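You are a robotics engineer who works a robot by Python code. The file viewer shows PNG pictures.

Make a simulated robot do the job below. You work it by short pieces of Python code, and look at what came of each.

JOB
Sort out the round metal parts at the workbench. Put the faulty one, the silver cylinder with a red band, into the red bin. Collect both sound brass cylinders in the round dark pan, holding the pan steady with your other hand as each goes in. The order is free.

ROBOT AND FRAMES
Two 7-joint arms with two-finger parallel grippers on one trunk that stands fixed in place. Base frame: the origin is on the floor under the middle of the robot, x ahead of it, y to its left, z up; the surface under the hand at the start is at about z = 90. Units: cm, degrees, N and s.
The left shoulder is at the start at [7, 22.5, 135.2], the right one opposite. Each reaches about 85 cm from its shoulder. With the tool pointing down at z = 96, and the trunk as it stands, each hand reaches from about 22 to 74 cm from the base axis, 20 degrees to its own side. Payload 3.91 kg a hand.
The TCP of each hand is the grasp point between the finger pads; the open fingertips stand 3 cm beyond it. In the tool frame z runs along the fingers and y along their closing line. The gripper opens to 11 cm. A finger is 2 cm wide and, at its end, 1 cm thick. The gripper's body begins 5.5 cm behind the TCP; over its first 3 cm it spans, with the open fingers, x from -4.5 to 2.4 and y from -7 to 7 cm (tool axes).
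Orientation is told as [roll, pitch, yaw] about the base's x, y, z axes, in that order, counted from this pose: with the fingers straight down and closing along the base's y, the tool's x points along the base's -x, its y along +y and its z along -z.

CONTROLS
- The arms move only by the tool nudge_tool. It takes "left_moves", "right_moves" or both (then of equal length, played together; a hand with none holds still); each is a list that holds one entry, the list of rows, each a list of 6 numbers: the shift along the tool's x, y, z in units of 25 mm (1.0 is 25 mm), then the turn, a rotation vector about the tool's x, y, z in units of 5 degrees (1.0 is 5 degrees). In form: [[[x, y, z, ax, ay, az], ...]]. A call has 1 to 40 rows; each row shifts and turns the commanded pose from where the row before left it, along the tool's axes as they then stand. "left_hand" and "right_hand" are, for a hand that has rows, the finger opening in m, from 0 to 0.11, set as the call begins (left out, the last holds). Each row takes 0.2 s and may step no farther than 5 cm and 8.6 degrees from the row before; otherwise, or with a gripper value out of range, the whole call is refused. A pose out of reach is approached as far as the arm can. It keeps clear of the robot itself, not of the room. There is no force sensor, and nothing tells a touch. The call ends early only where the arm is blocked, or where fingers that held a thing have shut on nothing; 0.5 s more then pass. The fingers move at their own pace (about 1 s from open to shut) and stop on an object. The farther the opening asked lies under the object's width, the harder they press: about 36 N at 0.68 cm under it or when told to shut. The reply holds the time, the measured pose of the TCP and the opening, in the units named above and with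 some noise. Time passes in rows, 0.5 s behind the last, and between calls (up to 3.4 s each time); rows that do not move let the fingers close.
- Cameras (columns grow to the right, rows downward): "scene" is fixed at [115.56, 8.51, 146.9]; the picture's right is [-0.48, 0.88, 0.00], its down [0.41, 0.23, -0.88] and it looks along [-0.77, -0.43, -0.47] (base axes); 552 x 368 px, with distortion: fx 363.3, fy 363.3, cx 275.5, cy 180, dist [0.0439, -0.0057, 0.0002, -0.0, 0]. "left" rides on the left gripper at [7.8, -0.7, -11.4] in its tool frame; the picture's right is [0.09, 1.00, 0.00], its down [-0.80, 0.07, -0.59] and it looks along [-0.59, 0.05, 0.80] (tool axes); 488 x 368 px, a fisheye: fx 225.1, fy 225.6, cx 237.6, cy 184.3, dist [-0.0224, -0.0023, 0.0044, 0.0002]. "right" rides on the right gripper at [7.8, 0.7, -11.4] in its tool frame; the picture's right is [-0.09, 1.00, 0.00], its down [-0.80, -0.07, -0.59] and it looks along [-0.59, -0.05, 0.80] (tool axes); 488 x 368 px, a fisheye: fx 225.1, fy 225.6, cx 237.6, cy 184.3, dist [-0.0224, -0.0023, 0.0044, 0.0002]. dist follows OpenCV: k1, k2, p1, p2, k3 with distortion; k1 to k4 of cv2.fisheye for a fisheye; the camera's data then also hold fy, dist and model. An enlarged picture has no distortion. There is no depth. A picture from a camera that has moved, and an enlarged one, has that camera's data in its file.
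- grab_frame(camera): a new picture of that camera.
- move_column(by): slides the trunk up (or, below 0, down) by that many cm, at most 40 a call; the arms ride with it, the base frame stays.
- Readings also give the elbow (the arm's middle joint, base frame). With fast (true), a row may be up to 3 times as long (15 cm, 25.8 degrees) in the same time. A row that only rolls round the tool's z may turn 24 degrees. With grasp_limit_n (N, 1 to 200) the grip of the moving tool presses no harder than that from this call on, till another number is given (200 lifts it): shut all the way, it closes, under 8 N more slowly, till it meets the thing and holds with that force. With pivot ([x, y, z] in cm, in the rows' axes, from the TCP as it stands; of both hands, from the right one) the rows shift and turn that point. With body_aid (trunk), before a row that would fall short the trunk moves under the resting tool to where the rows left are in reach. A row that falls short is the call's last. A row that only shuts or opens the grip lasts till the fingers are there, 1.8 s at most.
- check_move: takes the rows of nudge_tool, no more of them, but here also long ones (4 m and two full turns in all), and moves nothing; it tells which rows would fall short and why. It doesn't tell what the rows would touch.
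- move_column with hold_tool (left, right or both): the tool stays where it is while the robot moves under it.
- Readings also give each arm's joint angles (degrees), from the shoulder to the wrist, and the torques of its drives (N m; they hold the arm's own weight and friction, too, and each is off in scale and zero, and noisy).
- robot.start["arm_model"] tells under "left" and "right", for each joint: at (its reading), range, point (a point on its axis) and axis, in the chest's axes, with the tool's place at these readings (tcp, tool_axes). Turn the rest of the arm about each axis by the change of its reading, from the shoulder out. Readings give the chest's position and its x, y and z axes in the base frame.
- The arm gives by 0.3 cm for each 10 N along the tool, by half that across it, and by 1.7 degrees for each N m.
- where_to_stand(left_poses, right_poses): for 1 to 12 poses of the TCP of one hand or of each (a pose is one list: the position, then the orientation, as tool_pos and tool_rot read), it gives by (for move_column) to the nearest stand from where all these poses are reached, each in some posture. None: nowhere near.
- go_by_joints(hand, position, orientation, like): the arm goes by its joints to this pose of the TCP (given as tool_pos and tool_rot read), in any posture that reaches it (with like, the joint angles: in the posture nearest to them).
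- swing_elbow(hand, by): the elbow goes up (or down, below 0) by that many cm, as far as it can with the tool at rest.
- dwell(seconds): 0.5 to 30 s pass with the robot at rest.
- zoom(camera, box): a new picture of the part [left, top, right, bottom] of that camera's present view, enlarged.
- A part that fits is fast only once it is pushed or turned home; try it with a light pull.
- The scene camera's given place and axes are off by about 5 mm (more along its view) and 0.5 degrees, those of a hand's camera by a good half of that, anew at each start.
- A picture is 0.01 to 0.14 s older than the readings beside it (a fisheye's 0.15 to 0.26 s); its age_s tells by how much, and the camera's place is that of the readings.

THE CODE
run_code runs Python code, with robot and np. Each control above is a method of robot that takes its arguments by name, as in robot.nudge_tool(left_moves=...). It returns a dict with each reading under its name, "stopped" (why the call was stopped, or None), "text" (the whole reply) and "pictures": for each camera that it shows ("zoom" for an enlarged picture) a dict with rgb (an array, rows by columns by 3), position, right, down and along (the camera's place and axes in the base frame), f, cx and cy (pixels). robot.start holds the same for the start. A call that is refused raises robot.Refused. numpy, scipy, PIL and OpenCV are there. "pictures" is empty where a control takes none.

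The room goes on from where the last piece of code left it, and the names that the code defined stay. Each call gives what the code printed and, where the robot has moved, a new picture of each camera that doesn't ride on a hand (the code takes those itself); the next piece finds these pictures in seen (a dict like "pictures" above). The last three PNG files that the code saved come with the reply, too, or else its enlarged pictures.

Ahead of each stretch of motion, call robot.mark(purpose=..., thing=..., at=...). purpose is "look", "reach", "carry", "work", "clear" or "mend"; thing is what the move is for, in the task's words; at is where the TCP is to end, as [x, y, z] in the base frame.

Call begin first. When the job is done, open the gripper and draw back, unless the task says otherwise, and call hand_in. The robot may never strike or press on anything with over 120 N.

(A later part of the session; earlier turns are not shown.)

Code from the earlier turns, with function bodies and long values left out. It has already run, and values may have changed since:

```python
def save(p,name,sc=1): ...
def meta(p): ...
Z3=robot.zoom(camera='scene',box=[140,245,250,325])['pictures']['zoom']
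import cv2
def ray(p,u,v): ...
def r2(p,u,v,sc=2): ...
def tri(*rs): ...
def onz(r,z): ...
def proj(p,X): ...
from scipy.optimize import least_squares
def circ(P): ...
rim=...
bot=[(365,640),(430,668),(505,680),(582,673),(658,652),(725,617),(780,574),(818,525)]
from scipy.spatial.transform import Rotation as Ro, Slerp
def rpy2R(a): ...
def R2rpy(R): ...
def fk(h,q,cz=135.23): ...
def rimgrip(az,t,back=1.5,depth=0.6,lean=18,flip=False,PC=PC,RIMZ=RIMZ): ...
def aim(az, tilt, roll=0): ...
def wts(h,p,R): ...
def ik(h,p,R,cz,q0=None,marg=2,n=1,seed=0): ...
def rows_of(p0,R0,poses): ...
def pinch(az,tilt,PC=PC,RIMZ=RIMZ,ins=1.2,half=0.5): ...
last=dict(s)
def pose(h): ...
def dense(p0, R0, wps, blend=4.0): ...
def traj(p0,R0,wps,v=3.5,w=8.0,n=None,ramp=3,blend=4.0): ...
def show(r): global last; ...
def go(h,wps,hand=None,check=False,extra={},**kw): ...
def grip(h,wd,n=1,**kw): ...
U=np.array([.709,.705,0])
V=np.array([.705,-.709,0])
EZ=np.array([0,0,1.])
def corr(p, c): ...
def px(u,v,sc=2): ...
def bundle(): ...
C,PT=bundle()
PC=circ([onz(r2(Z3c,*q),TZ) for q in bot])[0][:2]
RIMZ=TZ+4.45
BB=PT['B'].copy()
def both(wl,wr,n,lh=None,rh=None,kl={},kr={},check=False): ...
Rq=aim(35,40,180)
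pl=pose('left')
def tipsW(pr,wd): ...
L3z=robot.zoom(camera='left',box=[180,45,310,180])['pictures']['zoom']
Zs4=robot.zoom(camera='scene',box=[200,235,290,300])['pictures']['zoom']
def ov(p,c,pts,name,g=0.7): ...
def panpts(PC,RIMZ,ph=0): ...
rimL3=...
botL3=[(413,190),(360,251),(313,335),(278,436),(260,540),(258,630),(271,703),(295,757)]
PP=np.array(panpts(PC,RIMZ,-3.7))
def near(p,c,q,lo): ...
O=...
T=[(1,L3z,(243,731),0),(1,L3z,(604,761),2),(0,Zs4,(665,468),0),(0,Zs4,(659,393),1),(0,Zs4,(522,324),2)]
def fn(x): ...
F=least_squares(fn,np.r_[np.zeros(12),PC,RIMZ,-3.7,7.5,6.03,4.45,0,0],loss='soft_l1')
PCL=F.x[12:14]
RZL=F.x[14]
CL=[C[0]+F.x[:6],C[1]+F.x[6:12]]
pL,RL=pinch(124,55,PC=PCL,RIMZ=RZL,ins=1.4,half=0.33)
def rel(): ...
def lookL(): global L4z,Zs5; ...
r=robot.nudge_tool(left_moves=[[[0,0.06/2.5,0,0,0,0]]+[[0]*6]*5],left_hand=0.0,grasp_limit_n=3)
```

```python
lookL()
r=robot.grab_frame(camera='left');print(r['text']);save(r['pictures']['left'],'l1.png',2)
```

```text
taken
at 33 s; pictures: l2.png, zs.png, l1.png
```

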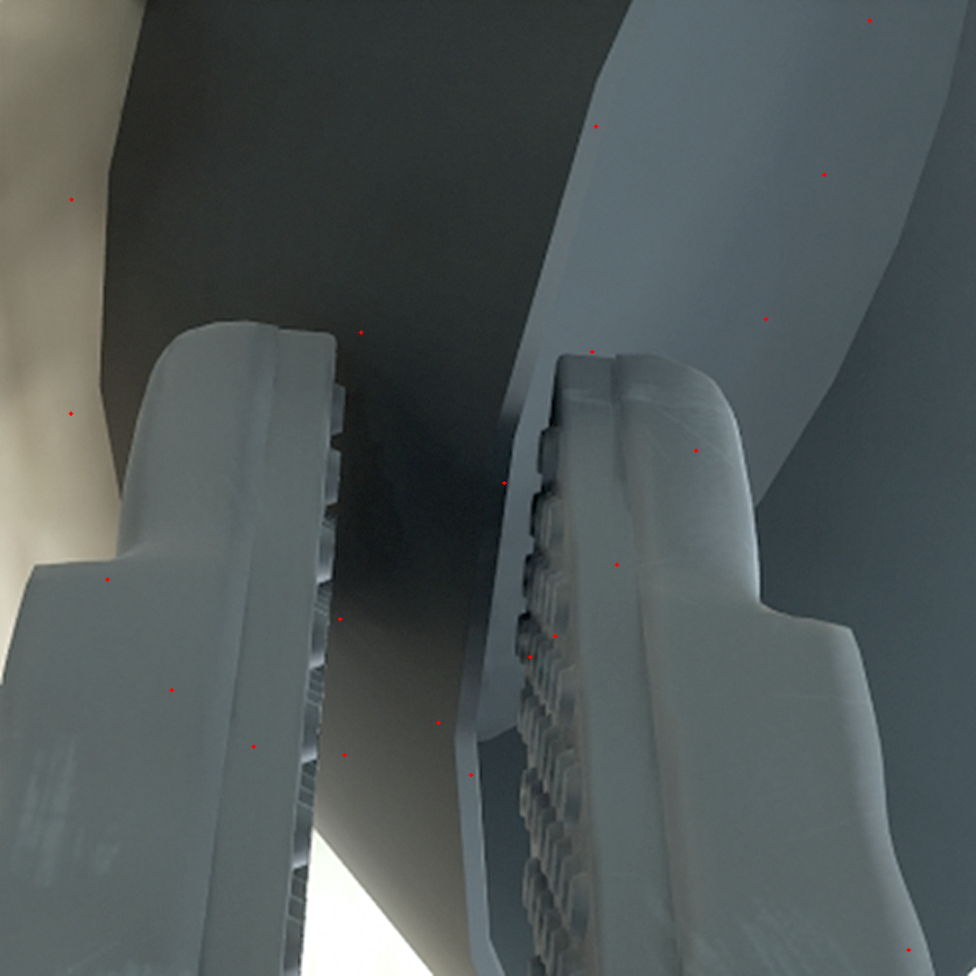

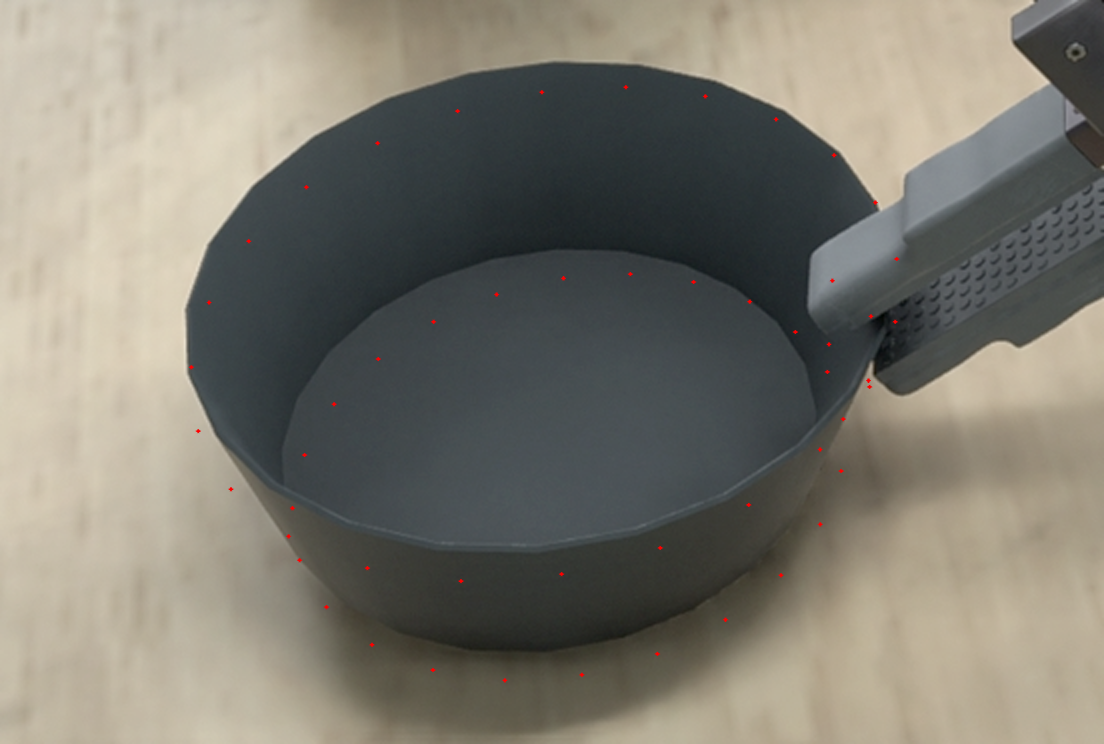

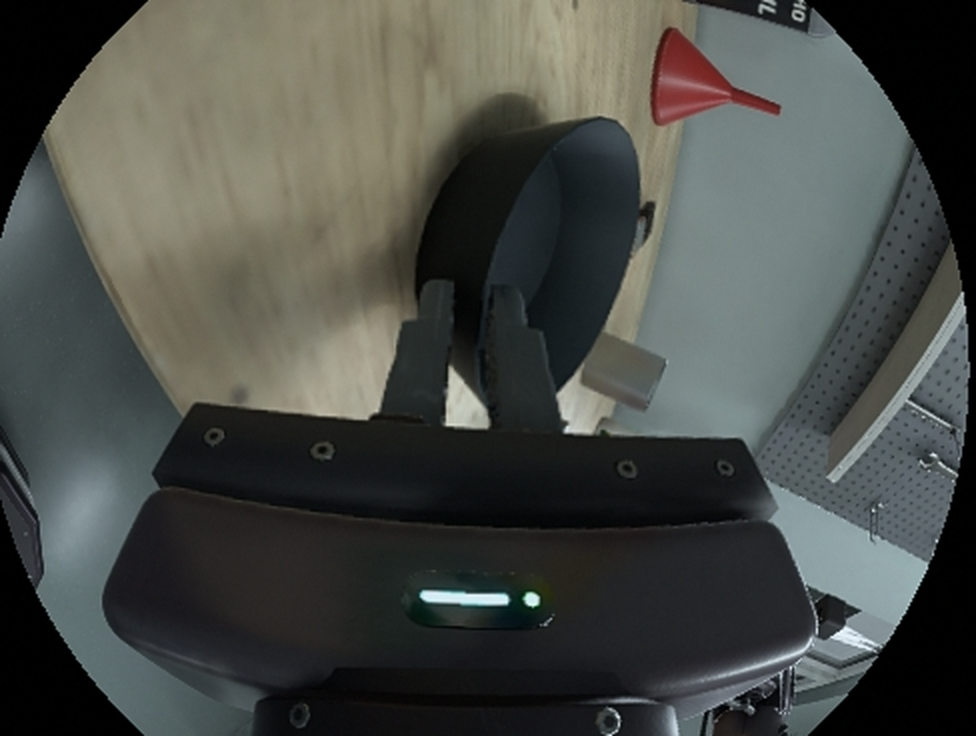

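```python
def panfit(p,x0=np.zeros(5),excl=None):
    g=cv2.GaussianBlur(cv2.resize(p['rgb'],None,fx=2,fy=2,interpolation=cv2.INTER_CUBIC).astype(np.float32),(0,0),1.0)
    m=(g[...,0]<85).astype(np.uint8)
    n,lab=cv2.connectedComponents(m);m=(lab==lab[620,520]).astype(np.uint8)
    cs=max(cv2.findContours(m,cv2.RETR_EXTERNAL,cv2.CHAIN_APPROX_NONE)[0],key=len)[::8,0].astype(float)
    cs=cs[(cs[:,1]<500)&~((cs[:,0]>790)&(cs[:,1]<410)&(cs[:,1]>170))&(cs[:,0]<900)]
    if excl is not None: cs=cs[~excl(cs)]
    pc=corr(p,CL[0]);P0=np.array(panpts(np.zeros(2),4.46,-3.4))
    def pts(x): return Ro.from_rotvec([x[3],x[4],0],degrees=True).apply(P0)+np.r_[PCL,RZL-4.46]+x[:3]
    def fn(x):
        h=cv2.convexHull((proj(pc,pts(x))*2+.5).astype(np.float32))
        return np.r_[[cv2.pointPolygonTest(h,(float(a),float(b)),True) for a,b in cs],x[:3]*.5]
    r=least_squares(fn,x0+.01,diff_step=None,jac=lambda x:np.stack([(fn(x+e*.02)-fn(x-e*.02))/.04 for e in np.eye(5)],1),loss='soft_l1')
    Q=pts(r.x);print('pan shift/tilt',r.x.round(2),'rms',np.sqrt(np.mean(r.fun**2)).round(2),'bottom z range',Q[24:,2].min().round(2),Q[24:,2].max().round(2));return r.x
panfit(Z3);panfit(Zs5,np.array([0,0,.7,-4,-4]))
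v=[(186,311),(208,246),(253,186),(314,137),(389,98),(471,73),(557,61),(640,63),(717,81),(783,110),(836,156),(188,373),(218,436),(276,488),(352,528),(441,550),(540,553),(640,535),(728,499),(803,447)]
az=[-45,-60,-75,-90,-105,-120,-135,-150,-165,180,165,-30,-15,0,15,30,45,60,75,90]
vl=[((596,80),105,0),((503,415),120,0),((454,740),135,0),((108,180),90,1),((100,385),105,1)]
def P3(x,a,b):
    t=np.radians(a-3.4);return Ro.from_rotvec(x[3:6],degrees=True).apply([(6 if b else 7.49)*np.cos(t),(6 if b else 7.49)*np.sin(t),0 if b else 4.48])+np.r_[PCL,RZL-4.48]+x[:3]
F2=least_squares(lambda x:np.concatenate([proj(corr(Zs5,CL[0]),P3(x,a,0))[0]*2+.5-q for q,a in zip(v,az)]),np.zeros(6),loss='soft_l1')
print(F2.x.round(2),np.abs(F2.fun).max().round(1),[round(float(P3(F2.x,a,1)[2]),2) for a in (127,-53)])
```

```text
pan shift/tilt [-0.14 -0.16 -0.18  0.24 -0.01] rms 0.36 bottom z range 89.77 89.82
pan shift/tilt [ 0.83  0.45  1.43 -6.21 -2.43] rms 9.61 bottom z range 90.71 92.1
[-0.19 -0.61  0.37 -3.94 -1.8  -2.8 ] 4.1 [89.87, 90.76]
at 33 s; pictures: none, as the robot has not moved
```

```python
PCn=np.r_[PCL+[-.25,-.25],0]
P1=PCn+2.4*U+.4*V+95.35*EZ
robot.mark(purpose='carry',thing='first brass cylinder',at=[float(x) for x in P1])
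r=go('right',[(P1+7.2*EZ,Rq,3.5),(P1,Rq)],v=2.2,ramp=3.5)
def lookP():
    global R9,Zs6
    lookL()
    R9=robot.zoom(camera='right',box=[120,80,360,260])['pictures']['zoom'];save(R9,'r2.png',2)
lookP()
```

```text
t 36.3 stopped None chest z 115.23
  left [69.81, -25.08, 95.21] [55.0, -0.2, -146.2] 1.21 [93.2, -18.3, -120.5, 32.9, -15.1, 16.9, 22.6] [19.8, 0.97, 4.21, -3.55, 0.76, -0.04, -0.06]
  right [76.62, -31.39, 95.45] [-0.1, 40.3, -145.1] 2.43 [100.1, 9.5, 133.3, 27.1, 65.7, 5.1, 12.0] [19.76, -0.03, -1.72, -5.12, -0.41, -0.39, 0.07]
at 36 s; pictures: scene, l2.png, zs.png, r2.png
```

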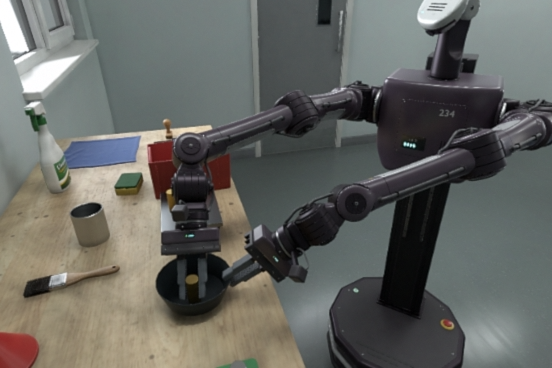

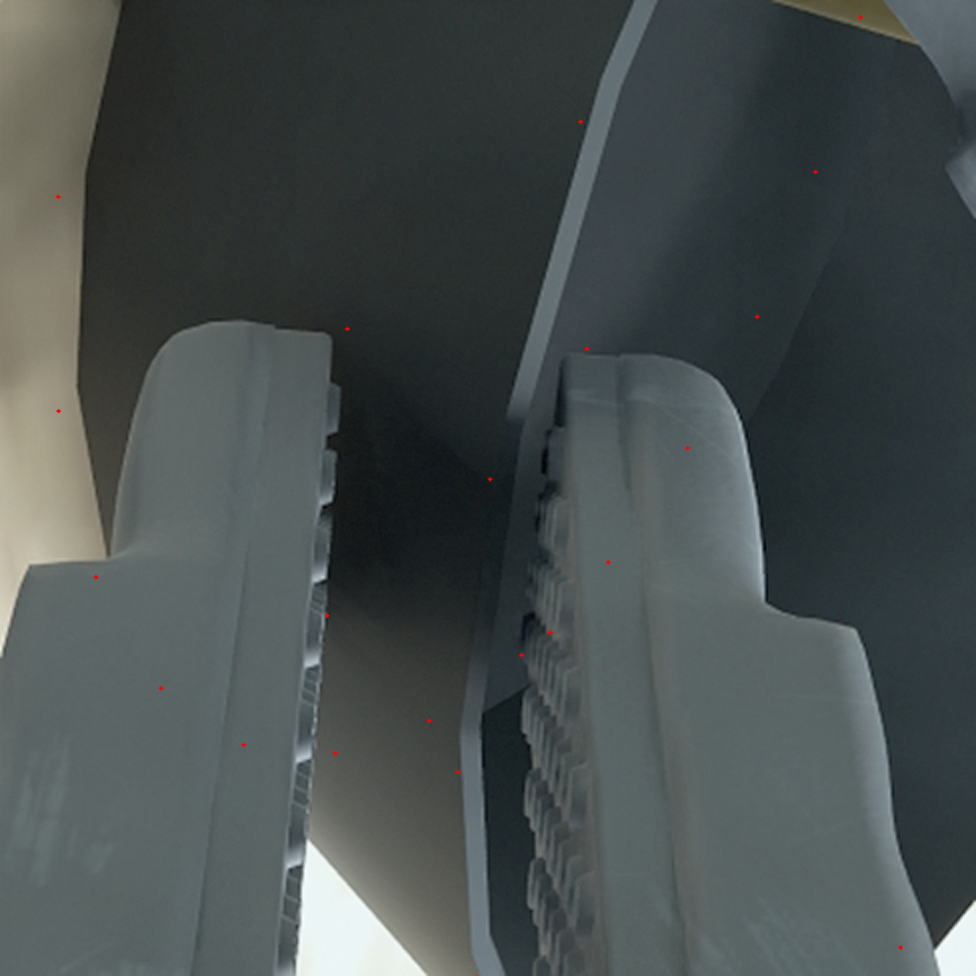

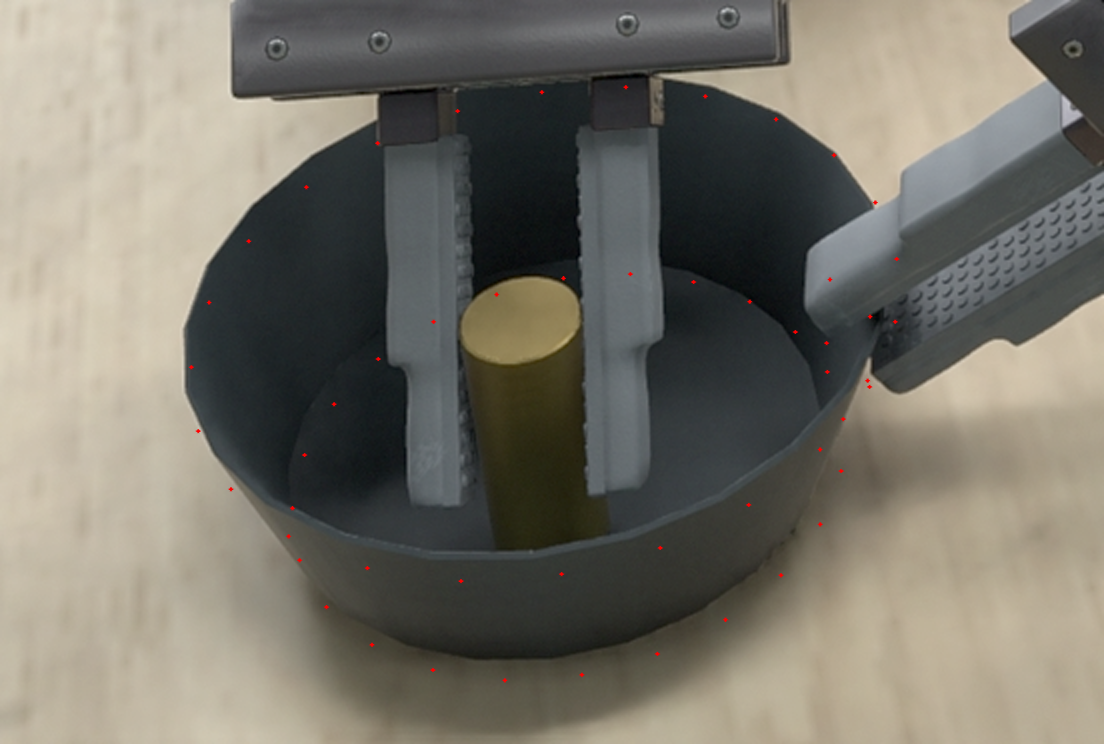

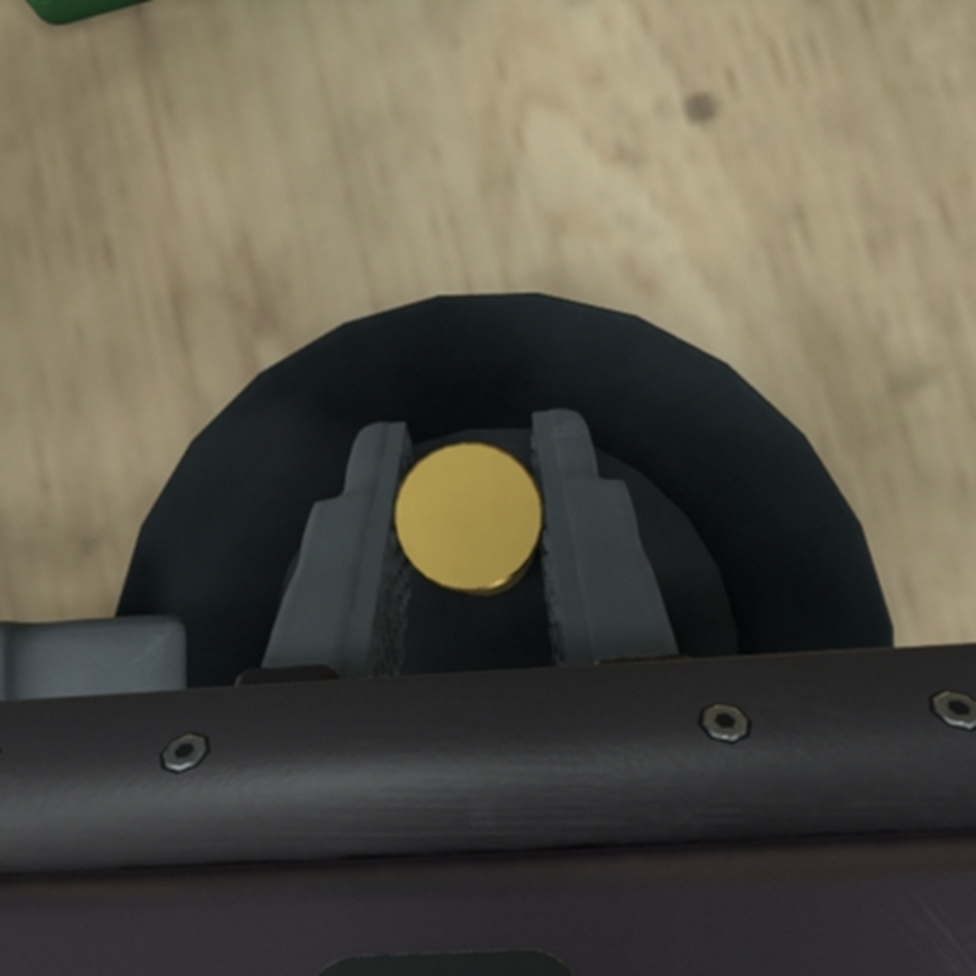

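```python
def vfit(p,v,az):
    F2=least_squares(lambda x:np.concatenate([proj(corr(p,CL[0]),P3(x,a,0))[0]*2+.5-q for q,a in zip(v,az)]),np.zeros(6),loss='soft_l1')
    print(F2.x.round(2),np.abs(F2.fun).max().round(1),[round(float(P3(F2.x,a,1)[2]),2) for a in (127,-53)]);return F2.x
vfit(Zs5,[(183,330),(205,265),(248,205),(309,155),(712,89),(779,115),(832,158),(186,392),(216,453),(273,503),(350,540),(439,560),(538,560),(638,539),(726,501),(800,447)],[-45,-60,-75,-90,-165,180,165,-30,-15,0,15,30,45,60,75,90])
p,R=pose('right')
robot.mark(purpose='clear',thing='first brass cylinder',at=[float(x) for x in p-.15*EZ])
r=robot.nudge_tool(right_moves=[[[*map(float,R.T@(-.15*EZ)/2.5),0,0,0]]+[[0]*6]*2],right_hand=0.046);show(r)
lookP()
```

```text
[-0.12 -0.56  0.11 -2.29 -1.39 -2.23] 3.6 [89.78, 90.34]
t 38.0 stopped None chest z 115.23
  left [69.71, -24.84, 95.3] [55.2, 0.0, -145.9] 1.19 [93.5, -17.8, -120.3, 33.9, -15.1, 16.1, 22.6] [19.23, -0.25, 4.29, -3.89, 1.0, -0.12, -0.01]
  right [76.24, -31.4, 95.23] [0.1, 40.2, -145.1] 4.63 [100.6, 8.6, 132.5, 29.6, 65.6, 3.8, 10.9] [19.7, -0.94, -2.19, -4.39, -0.29, -0.47, 0.05]
at 38 s; pictures: scene, l2.png, zs.png, r2.png
```

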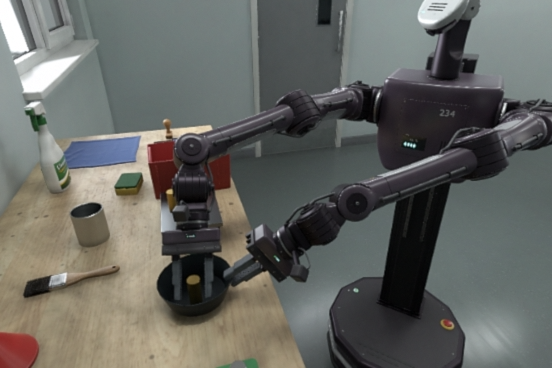

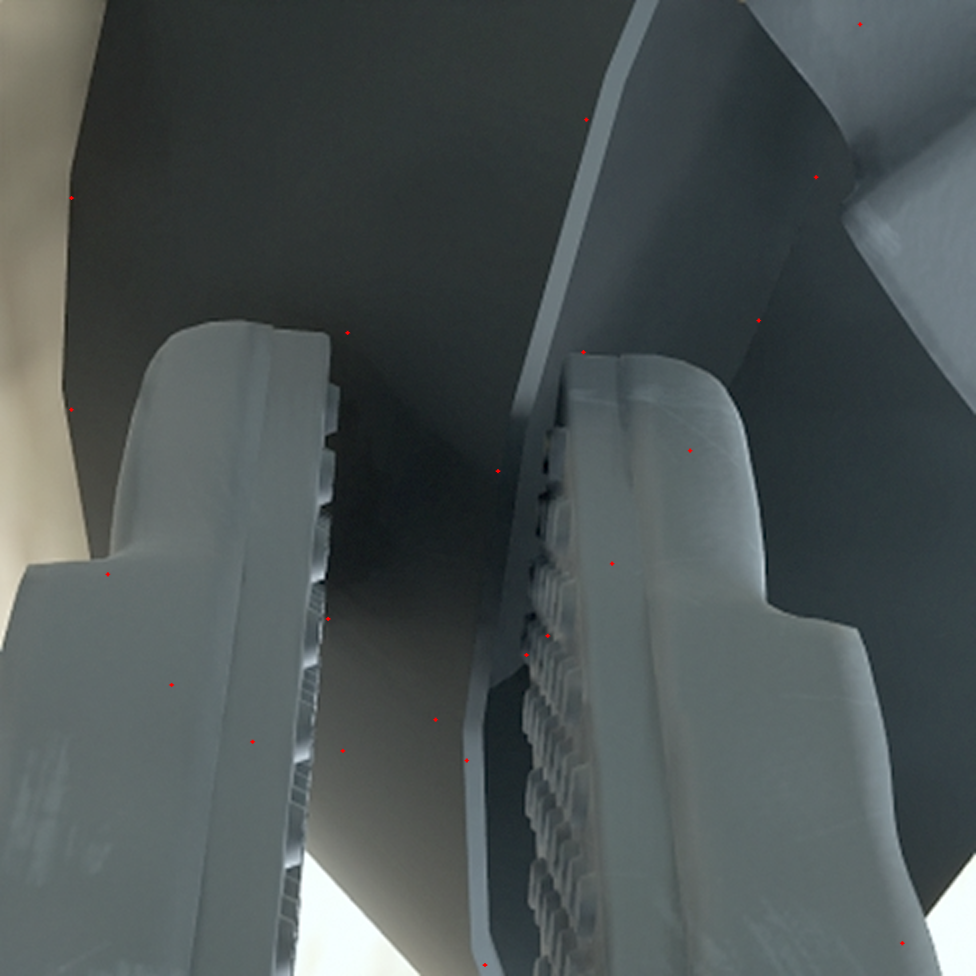

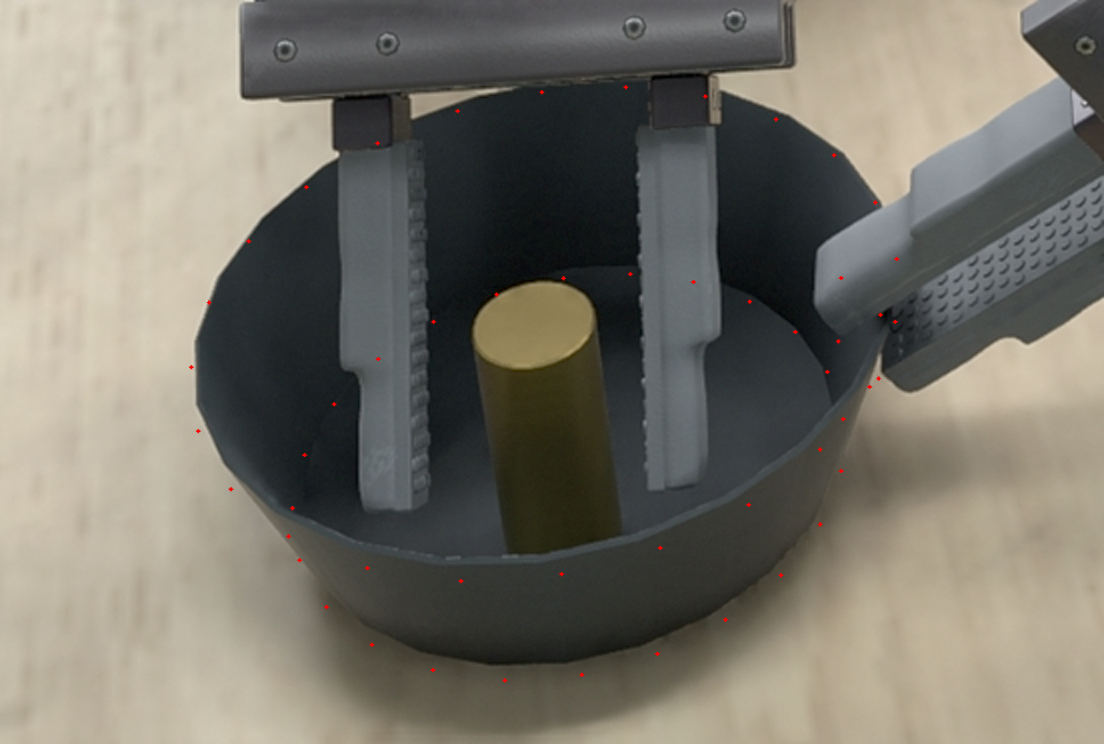

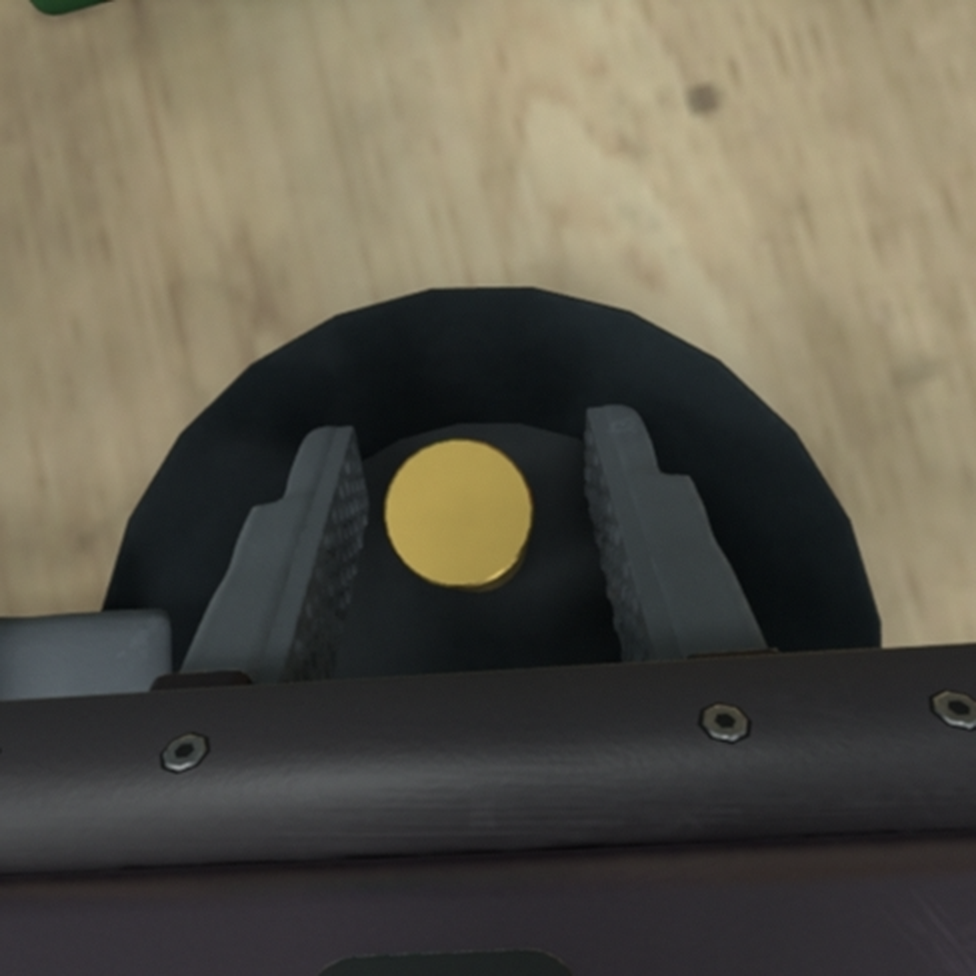

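```python
A_in=onz(r2(corr(R9,C[2]),458,512),96.3);print('A in pan',A_in)
GB=np.r_[BB[:2],99.0];Rb=aim(35,40,180)
p,R=pose('right')
robot.mark(purpose='reach',thing='second brass cylinder',at=[float(x) for x in GB])
r=go('right',[(p-5*R[:,2]+6.3*EZ,Rq,4),(GB+6*EZ,Rb)],v=3.2,ramp=3)
R10=robot.zoom(camera='right',box=[165,100,335,250])['pictures']['zoom'];save(R10,'r2.png',2)
print(proj(corr(R10,C[2]),BB)*2)
lookL()
```

```text
A in pan [ 76.49 -31.14  96.3 ]
t 42.0 stopped None chest z 115.2
  left [69.73, -24.87, 95.29] [55.2, 0.0, -145.9] 1.23 [93.4, -17.7, -120.3, 33.8, -15.0, 16.2, 22.5] [19.74, 0.55, 4.42, -3.29, 0.87, -0.14, -0.03]
  right [57.45, -53.94, 105.07] [0.0, 39.8, -145.1] 4.63 [132.5, 32.7, 133.1, 57.3, 75.3, 30.3, -24.0] [12.75, -10.43, -1.37, -5.79, 0.44, -0.35, 0.13]
[[419.80519853 544.51232523]]
at 42 s; pictures: scene, r2.png, l2.png, zs.png
```

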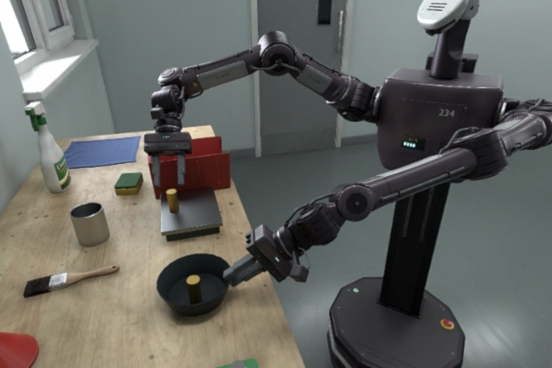

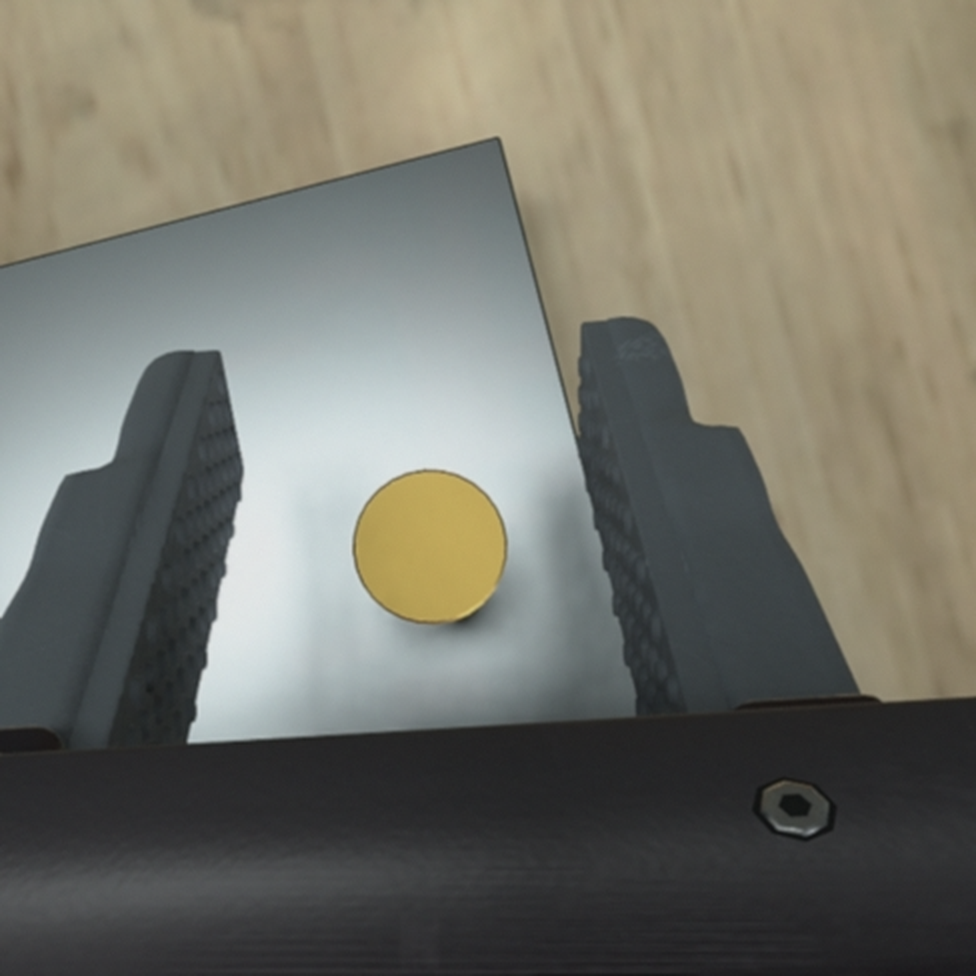

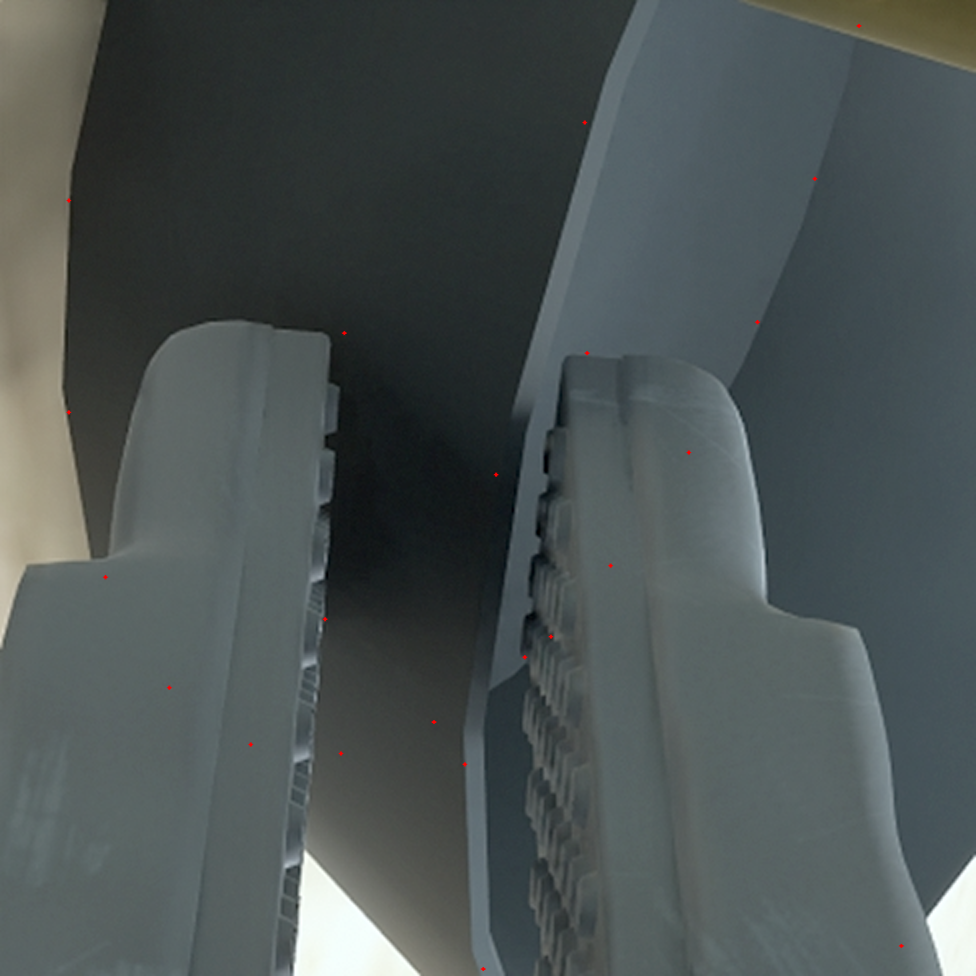

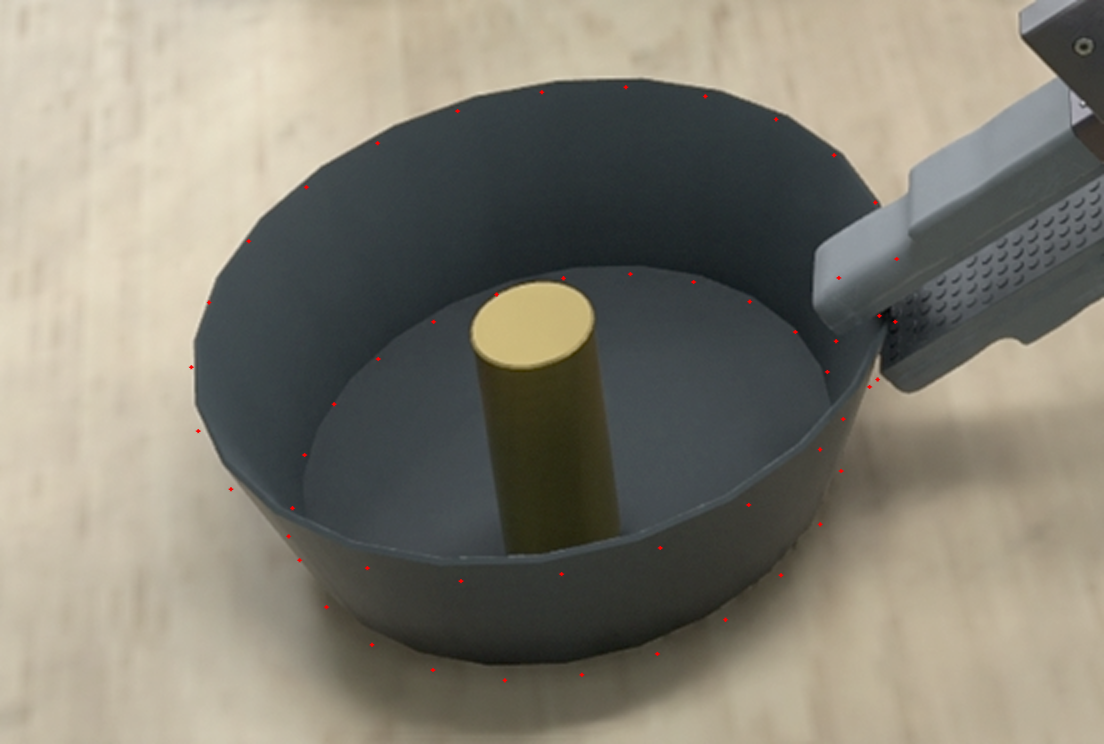

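```python
def brasstop(p,z):
    a=p['rgb'].astype(float);m=((a[...,0]-a[...,2]>55)&(a[...,0]>150)).astype(np.uint8)
    m=cv2.morphologyEx(m,cv2.MORPH_OPEN,np.ones((5,5),np.uint8))
    n,lab,st,ce=cv2.connectedComponentsWithStats(m);i=1+np.argmax(st[1:,4]);return onz(ray(corr(p,C[2]),*ce[i]),z)
X=brasstop(R10,100.08);print(X)
vfit(Zs5,[(194,342),(216,278),(258,218),(317,166),(390,126),(471,97),(556,81),(640,78),(719,91),(787,116),(840,156),(196,404),(224,464),(280,513),(357,548),(446,566),(545,564),(644,542),(733,503),(807,448)],[-45,-60,-75,-90,-105,-120,-135,-150,-165,180,165,-30,-15,0,15,30,45,60,75,90])
GB=np.r_[X[:2],99.0]
robot.mark(purpose='reach',thing='second brass cylinder',at=[float(x) for x in GB])
r=go('right',[(GB,Rb)],v=2.0,ramp=2)
R11=robot.zoom(camera='right',box=[165,100,335,250])['pictures']['zoom']
X=brasstop(R11,100.08);d=(X-pose('right')[0])[:2];print(X,d)
if np.linalg.norm(d)<.45:
    r=grip('right',0.0);zB=last['right_tool_pos'][2]
R11=robot.zoom(camera='right',box=[165,100,335,250])['pictures']['zoom'];save(R11,'r2.png',2)
Zs=robot.zoom(camera='scene',box=[135,160,235,240])['pictures']['zoom'];save(Zs,'zs.png',2)
```

```text
[ 57.52 -54.21 100.08]
[-0.25 -0.29 -0.03 -0.67 -0.42 -2.49] 2.9 [89.83, 90.0]
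t 43.4 stopped None chest z 115.2
  left [69.73, -24.87, 95.29] [55.2, 0.0, -145.9] 1.23 [93.4, -17.7, -120.3, 33.9, -15.0, 16.1, 22.5] [19.1, -0.31, 4.26, -4.15, 0.93, -0.04, -0.06]
  right [57.64, -54.3, 98.9] [-0.1, 40.2, -145.0] 4.63 [125.1, 34.4, 135.3, 57.6, 73.0, 24.6, -29.0] [13.06, -7.96, -1.47, -5.89, 0.6, -0.33, 0.07]
[ 57.2  -54.23 100.08] [-0.44  0.07]
t 44.5 stopped None chest z 115.2
  left [69.73, -24.87, 95.29] [55.2, 0.0, -146.0] 1.23 [93.4, -17.7, -120.3, 33.8, -15.0, 16.2, 22.5] [19.47, 0.21, 4.26, -3.96, 0.82, -0.1, -0.05]
  right [57.58, -54.24, 98.91] [-0.2, 40.3, -145.1] 2.41 [125.0, 34.5, 135.5, 57.4, 73.1, 24.8, -28.8] [13.14, -7.43, -1.8, -5.13, 0.58, -0.17, 0.11]
at 45 s; pictures: scene, r2.png, zs.png
```

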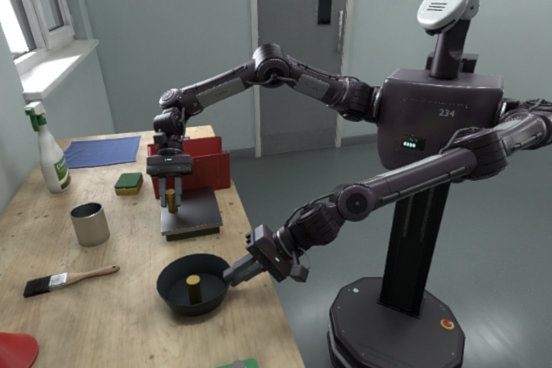

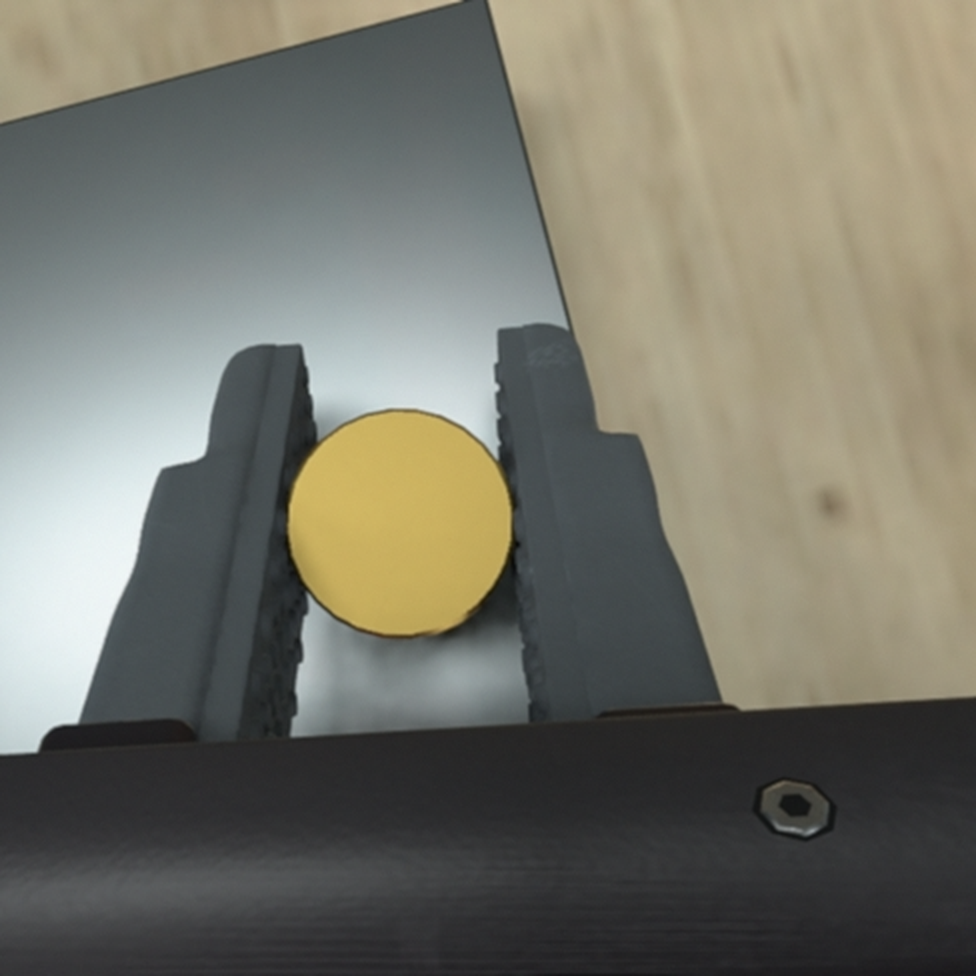

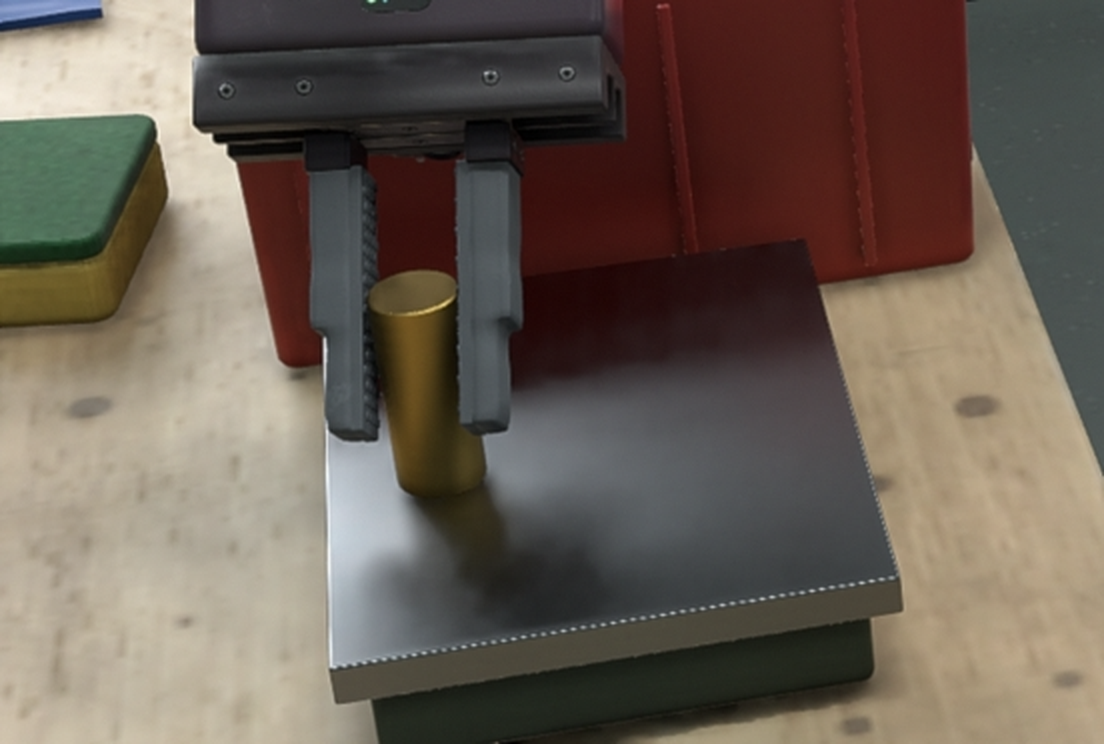

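```python
dirn=np.array([np.cos(np.radians(40)),np.sin(np.radians(40))])
P2=np.r_[A_in[:2]-4.4*dirn,95.2]
p,R=pose('right')
robot.mark(purpose='carry',thing='second brass cylinder',at=[float(x) for x in P2])
r=go('right',[(np.r_[p[:2],102.8],Rb,3),(P2+7.6*EZ,Rq,3.3),(P2,Rq)],v=2.6,ramp=3.5)
lookP()
```

```text
t 48.2 stopped None chest z 115.17
  left [69.74, -24.88, 95.29] [55.2, 0.0, -145.9] 1.23 [93.3, -17.9, -120.4, 33.7, -15.1, 16.2, 22.6] [19.32, -0.7, 4.28, -3.62, 0.91, 0.12, -0.04]
  right [73.11, -33.78, 95.38] [0.0, 39.8, -144.4] 2.41 [105.1, 6.0, 129.1, 43.2, 68.8, -0.4, 2.9] [17.2, -0.62, -3.01, -3.62, -0.36, -0.14, 0.08]
at 48 s; pictures: scene, l2.png, zs.png, r2.png
```

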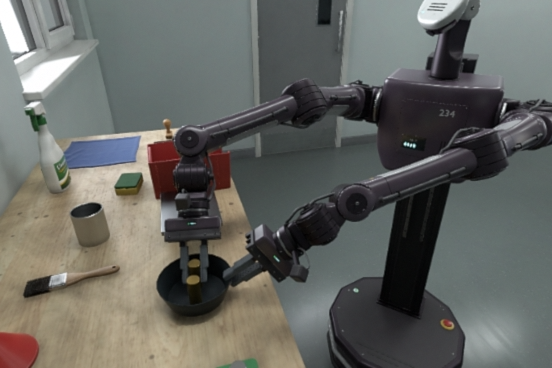

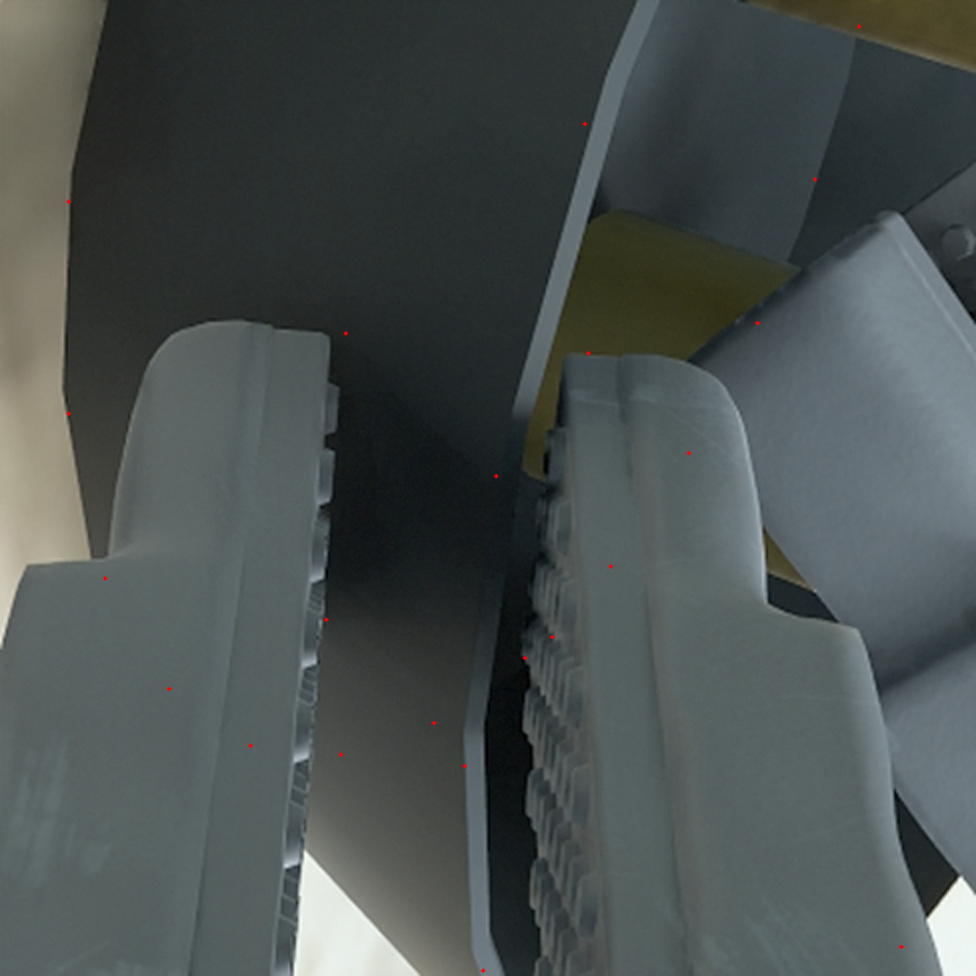

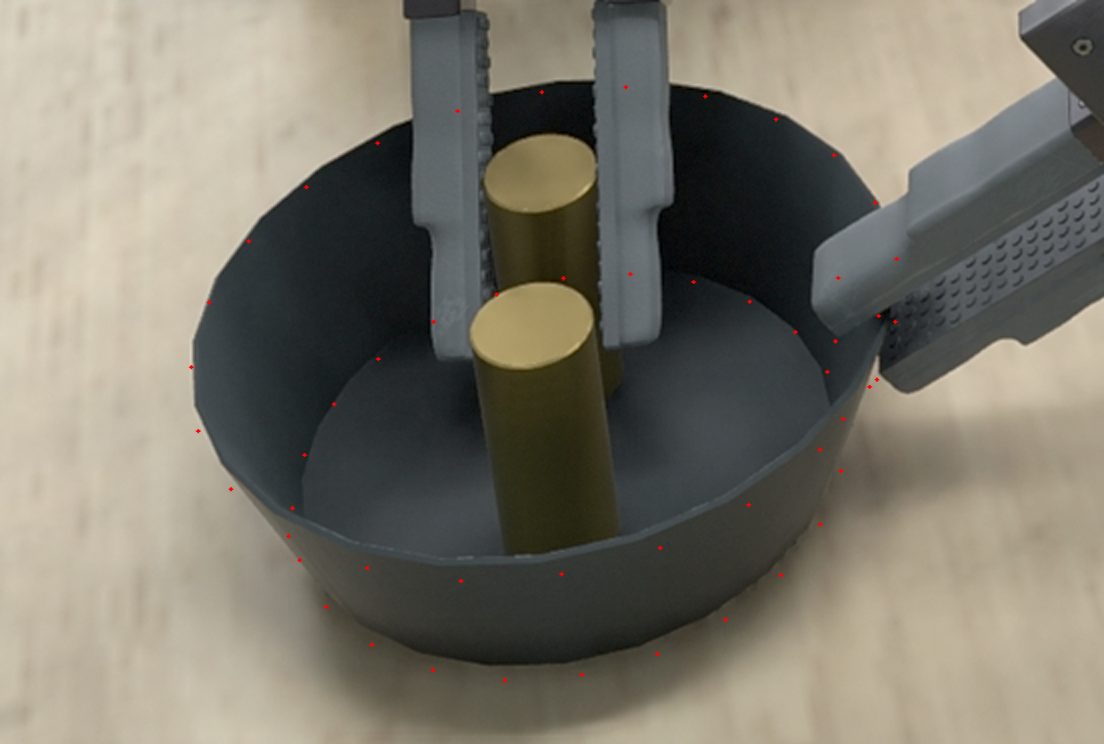

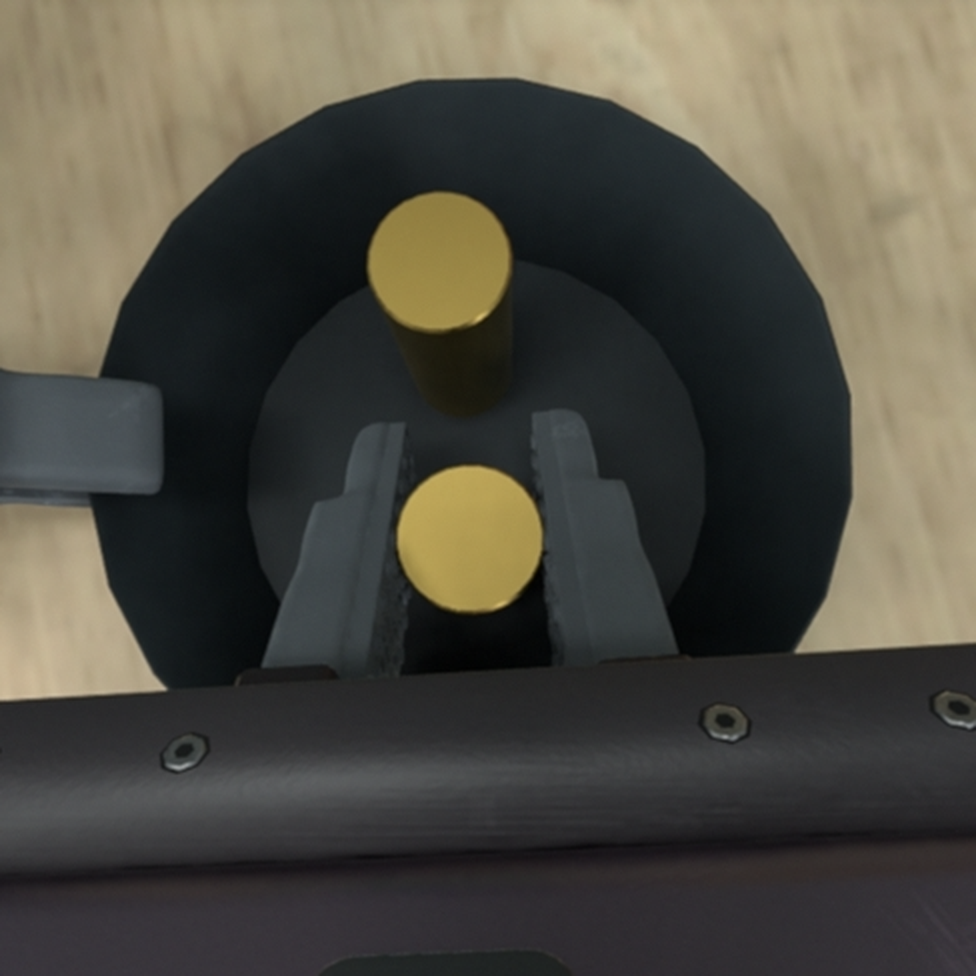

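```python
p,R=pose('right');E=p-12*R[:,2]+7*EZ-3*U
robot.mark(purpose='clear',thing='second brass cylinder',at=[float(x) for x in E])
r=robot.nudge_tool(right_moves=[[[*map(float,R.T@(-.1*EZ)/2.5),0,0,0]]+[[0]*6]*2],right_hand=0.05);show(r)
p,R=pose('right')
r=go('right',[(p-4*R[:,2]+4*EZ,Rq,3),(E,Rq)],v=2.8,ramp=3)
lookP()
```

```text
t 49.2 stopped None chest z 115.12
  left [69.74, -24.88, 95.29] [55.3, 0.0, -146.0] 1.23 [93.5, -17.8, -120.3, 33.9, -15.1, 16.1, 22.6] [19.44, 0.32, 4.18, -3.69, 0.81, -0.11, -0.06]
  right [73.06, -33.99, 94.83] [-0.2, 39.9, -145.1] 5.03 [104.2, 5.0, 126.3, 43.5, 69.6, -3.3, 4.4] [18.86, -1.58, -3.54, -3.56, -0.16, -0.4, 0.06]
t 52.2 stopped None chest z 115.2
  left [69.74, -24.89, 95.28] [55.3, 0.0, -145.9] 1.23 [93.3, -17.8, -120.4, 33.7, -15.0, 16.1, 22.5] [19.48, 0.49, 4.42, -3.17, 0.8, 0.02, -0.05]
  right [64.82, -40.42, 111.85] [0.5, 39.9, -144.6] 5.03 [132.4, 10.9, 130.5, 60.9, 77.2, 19.6, -7.2] [15.17, -6.07, -2.46, -5.75, 0.05, -0.47, 0.05]
at 52 s; pictures: scene, l2.png, zs.png, r2.png
```

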